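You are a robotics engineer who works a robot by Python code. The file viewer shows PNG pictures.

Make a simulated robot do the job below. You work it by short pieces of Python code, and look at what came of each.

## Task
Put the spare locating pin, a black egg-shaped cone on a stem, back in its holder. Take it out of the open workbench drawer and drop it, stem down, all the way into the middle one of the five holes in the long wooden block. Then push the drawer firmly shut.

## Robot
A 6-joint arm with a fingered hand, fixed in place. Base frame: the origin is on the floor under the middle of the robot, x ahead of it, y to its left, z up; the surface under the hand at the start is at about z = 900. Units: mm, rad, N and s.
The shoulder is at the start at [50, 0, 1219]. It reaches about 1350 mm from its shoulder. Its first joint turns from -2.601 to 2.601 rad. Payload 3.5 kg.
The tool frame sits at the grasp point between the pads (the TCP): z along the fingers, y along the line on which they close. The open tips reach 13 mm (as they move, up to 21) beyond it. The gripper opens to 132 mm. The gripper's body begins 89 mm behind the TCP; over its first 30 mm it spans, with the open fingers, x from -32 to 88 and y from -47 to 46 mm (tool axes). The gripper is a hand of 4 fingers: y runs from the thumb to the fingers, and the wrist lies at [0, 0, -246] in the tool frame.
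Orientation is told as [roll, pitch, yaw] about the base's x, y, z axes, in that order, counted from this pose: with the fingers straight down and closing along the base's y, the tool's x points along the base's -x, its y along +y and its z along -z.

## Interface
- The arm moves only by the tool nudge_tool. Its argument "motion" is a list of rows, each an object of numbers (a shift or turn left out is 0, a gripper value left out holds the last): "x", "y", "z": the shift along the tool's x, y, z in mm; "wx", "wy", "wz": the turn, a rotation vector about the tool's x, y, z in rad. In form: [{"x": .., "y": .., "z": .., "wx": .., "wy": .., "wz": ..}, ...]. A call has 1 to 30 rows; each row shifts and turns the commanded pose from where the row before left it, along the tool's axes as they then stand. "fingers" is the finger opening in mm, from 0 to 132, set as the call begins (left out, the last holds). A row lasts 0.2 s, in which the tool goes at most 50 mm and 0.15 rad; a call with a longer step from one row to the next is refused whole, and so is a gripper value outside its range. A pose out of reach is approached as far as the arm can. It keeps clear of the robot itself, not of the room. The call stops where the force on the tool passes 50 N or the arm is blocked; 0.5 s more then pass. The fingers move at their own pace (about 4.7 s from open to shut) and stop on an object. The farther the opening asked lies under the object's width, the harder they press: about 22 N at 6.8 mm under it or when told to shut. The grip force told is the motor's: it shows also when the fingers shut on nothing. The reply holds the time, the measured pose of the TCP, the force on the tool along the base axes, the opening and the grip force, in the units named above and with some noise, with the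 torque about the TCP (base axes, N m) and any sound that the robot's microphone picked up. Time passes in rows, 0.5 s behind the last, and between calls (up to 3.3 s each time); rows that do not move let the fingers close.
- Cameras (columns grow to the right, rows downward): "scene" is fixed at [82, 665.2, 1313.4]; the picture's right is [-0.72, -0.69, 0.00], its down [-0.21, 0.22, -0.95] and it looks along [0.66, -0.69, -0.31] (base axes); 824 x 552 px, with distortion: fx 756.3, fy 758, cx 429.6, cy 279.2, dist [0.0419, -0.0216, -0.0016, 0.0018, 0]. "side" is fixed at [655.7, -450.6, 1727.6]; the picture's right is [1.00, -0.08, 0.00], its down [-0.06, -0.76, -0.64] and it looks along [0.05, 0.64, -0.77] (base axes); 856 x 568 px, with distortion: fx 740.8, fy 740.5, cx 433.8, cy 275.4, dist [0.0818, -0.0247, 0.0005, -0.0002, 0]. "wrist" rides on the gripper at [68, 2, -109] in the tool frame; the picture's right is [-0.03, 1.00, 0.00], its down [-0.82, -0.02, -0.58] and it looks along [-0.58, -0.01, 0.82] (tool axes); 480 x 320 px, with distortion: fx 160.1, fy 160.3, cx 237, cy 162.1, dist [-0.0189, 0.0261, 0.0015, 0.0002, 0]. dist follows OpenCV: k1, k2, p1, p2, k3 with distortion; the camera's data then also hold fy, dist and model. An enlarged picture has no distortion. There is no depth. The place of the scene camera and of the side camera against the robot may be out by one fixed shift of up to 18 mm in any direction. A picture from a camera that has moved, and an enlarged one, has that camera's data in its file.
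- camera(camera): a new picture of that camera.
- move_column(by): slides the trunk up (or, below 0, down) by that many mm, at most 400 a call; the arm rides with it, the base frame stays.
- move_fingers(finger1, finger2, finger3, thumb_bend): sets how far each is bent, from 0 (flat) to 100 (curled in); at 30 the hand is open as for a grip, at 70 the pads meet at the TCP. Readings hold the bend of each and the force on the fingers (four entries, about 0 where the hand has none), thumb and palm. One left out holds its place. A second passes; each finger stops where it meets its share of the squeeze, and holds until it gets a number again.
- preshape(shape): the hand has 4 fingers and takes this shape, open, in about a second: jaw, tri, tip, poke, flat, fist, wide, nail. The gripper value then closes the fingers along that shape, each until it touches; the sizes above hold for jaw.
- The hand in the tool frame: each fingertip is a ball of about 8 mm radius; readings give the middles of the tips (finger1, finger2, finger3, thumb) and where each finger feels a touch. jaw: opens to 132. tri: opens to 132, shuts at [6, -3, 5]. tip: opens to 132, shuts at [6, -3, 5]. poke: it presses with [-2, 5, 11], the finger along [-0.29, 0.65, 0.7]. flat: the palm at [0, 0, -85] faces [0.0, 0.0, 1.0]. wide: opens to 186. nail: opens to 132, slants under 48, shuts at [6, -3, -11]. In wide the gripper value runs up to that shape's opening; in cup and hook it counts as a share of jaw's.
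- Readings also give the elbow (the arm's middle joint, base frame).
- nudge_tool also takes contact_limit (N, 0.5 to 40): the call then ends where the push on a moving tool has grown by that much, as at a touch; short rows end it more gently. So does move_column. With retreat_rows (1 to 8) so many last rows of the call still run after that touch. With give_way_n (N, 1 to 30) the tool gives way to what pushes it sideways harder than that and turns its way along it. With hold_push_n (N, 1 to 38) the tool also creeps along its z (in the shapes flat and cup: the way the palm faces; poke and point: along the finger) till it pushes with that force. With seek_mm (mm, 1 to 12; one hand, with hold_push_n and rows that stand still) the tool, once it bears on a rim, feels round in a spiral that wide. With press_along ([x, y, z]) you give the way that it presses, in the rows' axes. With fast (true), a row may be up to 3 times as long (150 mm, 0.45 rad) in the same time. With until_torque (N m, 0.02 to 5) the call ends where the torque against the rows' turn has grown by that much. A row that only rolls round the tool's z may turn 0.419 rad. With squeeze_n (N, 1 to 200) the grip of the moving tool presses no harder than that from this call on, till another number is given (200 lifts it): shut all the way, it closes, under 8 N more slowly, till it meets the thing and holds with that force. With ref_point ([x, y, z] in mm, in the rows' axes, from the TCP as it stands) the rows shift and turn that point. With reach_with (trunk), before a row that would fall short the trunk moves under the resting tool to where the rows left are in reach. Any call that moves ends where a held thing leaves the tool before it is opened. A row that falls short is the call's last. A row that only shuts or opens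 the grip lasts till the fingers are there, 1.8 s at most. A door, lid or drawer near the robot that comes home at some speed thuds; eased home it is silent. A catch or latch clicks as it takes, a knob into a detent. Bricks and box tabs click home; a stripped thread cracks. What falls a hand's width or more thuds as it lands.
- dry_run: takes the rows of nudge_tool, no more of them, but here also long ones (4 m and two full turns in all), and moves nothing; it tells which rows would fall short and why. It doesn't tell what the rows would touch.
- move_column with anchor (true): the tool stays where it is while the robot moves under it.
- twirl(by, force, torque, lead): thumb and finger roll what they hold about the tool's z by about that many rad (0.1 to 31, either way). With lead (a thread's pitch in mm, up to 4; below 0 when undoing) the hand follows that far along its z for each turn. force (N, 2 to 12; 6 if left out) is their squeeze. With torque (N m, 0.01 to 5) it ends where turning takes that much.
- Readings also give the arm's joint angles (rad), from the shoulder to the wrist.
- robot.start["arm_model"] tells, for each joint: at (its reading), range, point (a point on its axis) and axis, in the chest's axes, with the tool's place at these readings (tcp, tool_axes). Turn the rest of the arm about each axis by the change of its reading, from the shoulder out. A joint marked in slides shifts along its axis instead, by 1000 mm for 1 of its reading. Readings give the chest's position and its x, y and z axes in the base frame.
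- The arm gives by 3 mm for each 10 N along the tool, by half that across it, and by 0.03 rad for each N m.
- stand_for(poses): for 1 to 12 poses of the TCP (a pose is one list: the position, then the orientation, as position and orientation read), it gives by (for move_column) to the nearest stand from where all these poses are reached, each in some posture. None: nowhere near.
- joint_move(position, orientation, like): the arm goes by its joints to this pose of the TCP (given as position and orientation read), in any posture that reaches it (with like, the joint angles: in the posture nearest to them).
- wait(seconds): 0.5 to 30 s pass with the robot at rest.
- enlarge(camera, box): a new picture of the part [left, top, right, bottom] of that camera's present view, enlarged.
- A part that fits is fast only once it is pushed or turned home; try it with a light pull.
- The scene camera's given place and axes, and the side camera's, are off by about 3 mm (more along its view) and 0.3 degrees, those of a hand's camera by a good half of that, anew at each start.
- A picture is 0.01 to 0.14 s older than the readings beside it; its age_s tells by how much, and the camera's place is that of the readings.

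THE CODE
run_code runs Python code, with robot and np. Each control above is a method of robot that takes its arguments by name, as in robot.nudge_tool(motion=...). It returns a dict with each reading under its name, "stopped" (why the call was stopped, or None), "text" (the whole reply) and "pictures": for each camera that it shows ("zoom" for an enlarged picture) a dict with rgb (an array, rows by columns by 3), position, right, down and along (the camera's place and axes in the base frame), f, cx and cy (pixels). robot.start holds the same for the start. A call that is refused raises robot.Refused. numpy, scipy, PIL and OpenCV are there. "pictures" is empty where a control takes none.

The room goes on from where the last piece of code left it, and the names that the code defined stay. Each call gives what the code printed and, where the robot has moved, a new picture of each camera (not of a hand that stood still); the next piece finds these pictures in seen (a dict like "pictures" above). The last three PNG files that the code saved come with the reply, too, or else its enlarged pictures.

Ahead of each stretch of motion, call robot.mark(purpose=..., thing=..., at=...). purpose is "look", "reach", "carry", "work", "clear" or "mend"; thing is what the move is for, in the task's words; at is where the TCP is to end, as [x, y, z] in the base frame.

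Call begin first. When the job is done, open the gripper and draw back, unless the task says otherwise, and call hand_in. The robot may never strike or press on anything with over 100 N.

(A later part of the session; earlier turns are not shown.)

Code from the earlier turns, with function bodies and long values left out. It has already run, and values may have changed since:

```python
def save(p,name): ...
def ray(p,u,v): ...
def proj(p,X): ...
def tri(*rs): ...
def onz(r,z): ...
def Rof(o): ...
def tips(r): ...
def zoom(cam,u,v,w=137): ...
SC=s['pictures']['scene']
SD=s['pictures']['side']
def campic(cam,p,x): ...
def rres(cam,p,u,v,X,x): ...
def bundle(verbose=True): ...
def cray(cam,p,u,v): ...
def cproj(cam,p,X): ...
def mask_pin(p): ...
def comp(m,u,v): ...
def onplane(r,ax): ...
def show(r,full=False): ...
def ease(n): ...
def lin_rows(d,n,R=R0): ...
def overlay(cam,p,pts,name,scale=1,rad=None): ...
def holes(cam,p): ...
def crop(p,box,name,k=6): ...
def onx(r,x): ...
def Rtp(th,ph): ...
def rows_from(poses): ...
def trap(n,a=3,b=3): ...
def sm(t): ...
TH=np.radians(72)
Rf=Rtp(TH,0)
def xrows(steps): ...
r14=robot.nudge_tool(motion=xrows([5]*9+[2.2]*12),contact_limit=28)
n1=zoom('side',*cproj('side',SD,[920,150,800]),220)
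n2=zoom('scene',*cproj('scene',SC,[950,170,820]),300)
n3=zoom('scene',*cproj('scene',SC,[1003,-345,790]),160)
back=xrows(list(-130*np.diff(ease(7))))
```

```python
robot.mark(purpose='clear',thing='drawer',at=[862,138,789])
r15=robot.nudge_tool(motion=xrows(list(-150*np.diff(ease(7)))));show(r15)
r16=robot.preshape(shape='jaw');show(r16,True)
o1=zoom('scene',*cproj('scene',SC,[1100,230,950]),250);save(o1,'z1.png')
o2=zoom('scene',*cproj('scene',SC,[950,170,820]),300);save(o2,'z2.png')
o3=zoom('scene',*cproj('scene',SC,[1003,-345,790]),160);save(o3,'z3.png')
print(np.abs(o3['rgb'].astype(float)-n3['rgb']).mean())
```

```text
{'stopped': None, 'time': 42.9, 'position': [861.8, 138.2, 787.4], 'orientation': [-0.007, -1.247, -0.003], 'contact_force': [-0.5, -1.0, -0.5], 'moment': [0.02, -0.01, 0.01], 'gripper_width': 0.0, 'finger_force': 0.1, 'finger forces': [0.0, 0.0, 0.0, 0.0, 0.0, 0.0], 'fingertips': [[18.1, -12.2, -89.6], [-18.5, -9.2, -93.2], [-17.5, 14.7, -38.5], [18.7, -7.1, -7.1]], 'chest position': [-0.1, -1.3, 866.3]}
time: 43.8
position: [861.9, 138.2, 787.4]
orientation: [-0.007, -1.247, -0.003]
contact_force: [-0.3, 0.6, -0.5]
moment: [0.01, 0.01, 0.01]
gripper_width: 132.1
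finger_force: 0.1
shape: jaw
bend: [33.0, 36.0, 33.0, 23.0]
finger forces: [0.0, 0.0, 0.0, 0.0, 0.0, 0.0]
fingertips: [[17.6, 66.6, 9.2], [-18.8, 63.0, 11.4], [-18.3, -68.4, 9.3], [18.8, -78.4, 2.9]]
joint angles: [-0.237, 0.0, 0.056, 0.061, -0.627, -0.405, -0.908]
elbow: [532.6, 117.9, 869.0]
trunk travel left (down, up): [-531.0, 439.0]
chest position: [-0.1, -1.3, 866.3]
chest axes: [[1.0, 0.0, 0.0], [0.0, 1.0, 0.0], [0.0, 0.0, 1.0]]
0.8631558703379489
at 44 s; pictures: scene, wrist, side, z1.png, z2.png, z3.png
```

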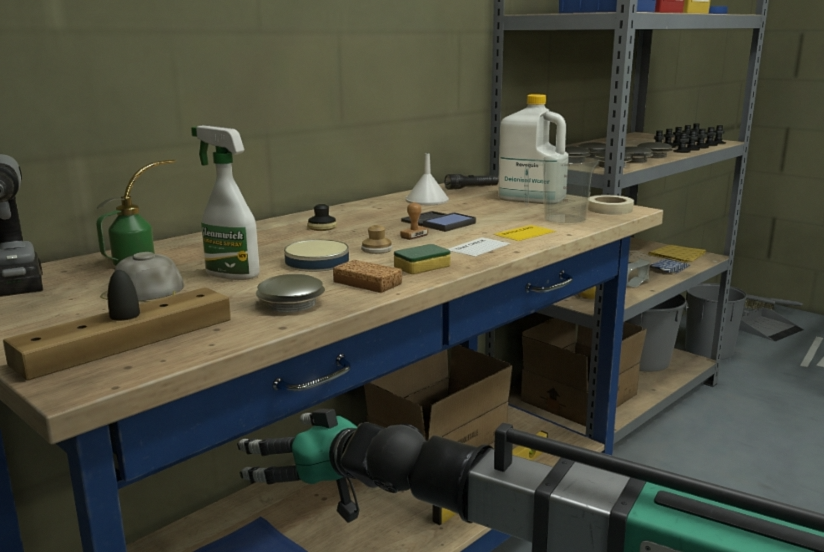

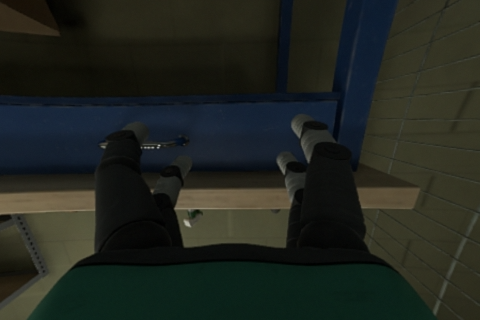

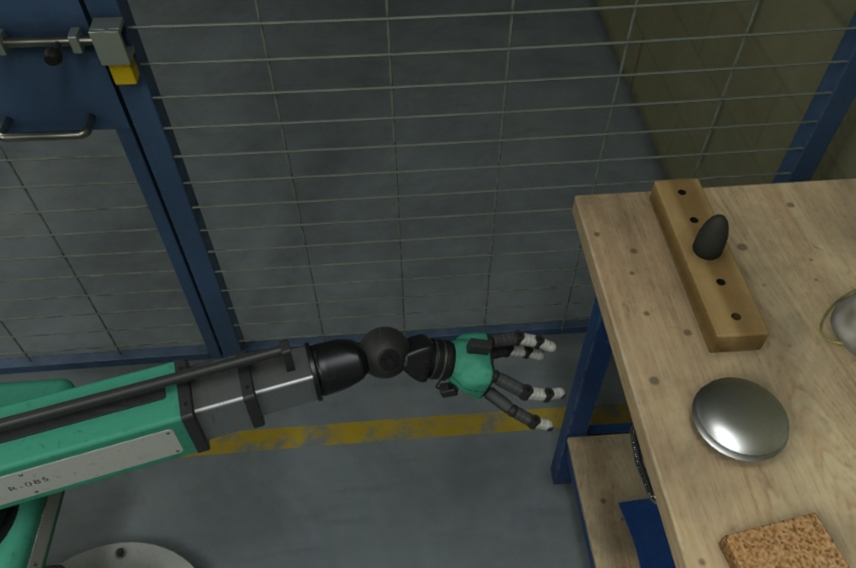

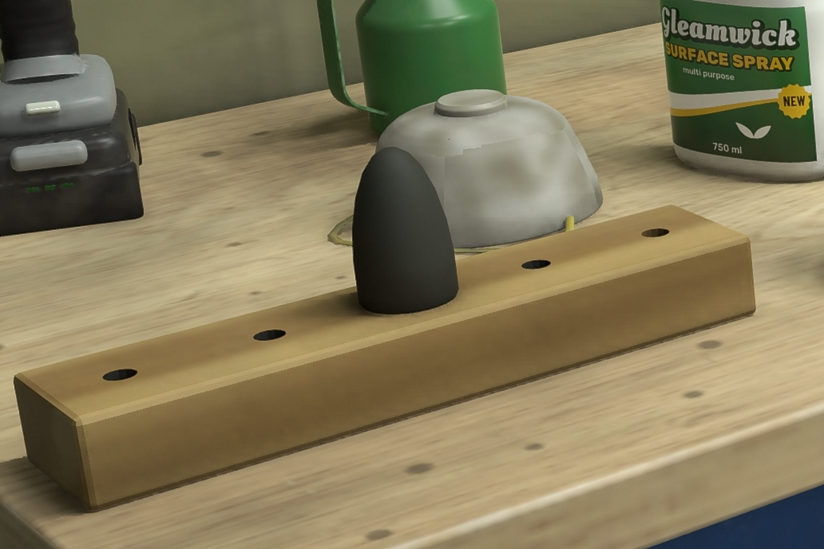

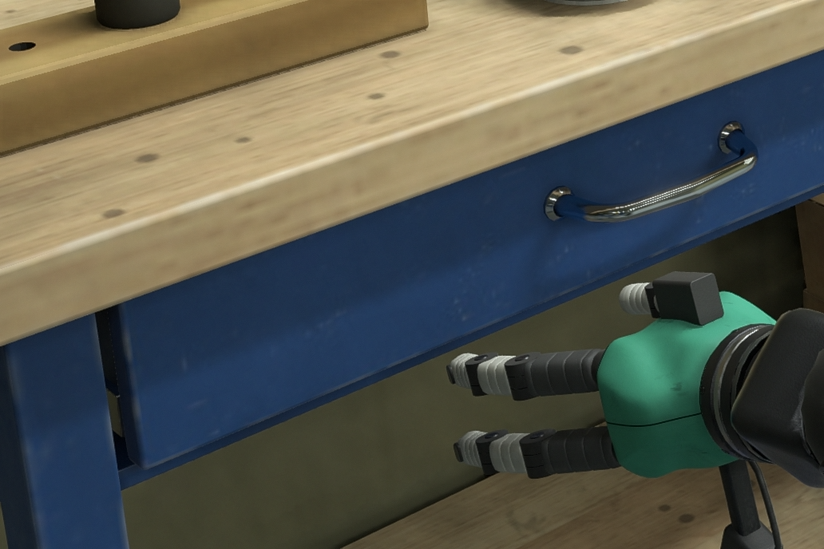

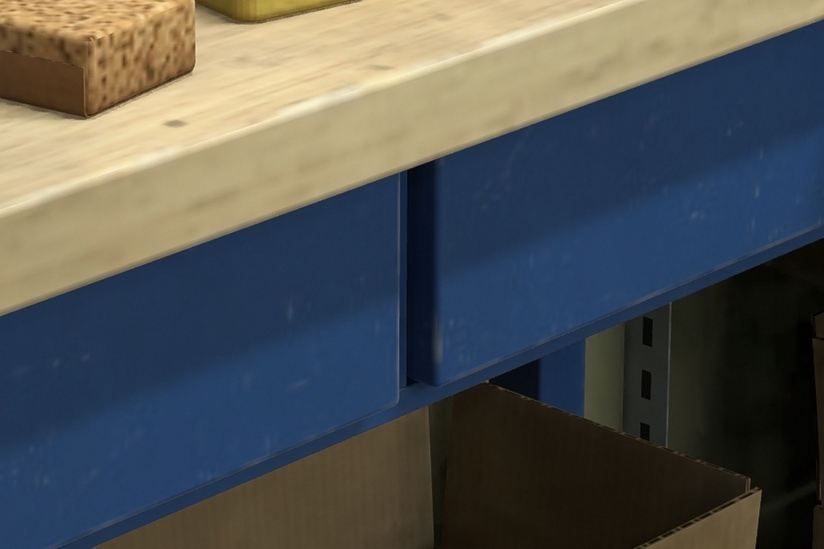

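Request:
hand_in()

```text
Handed in.
```

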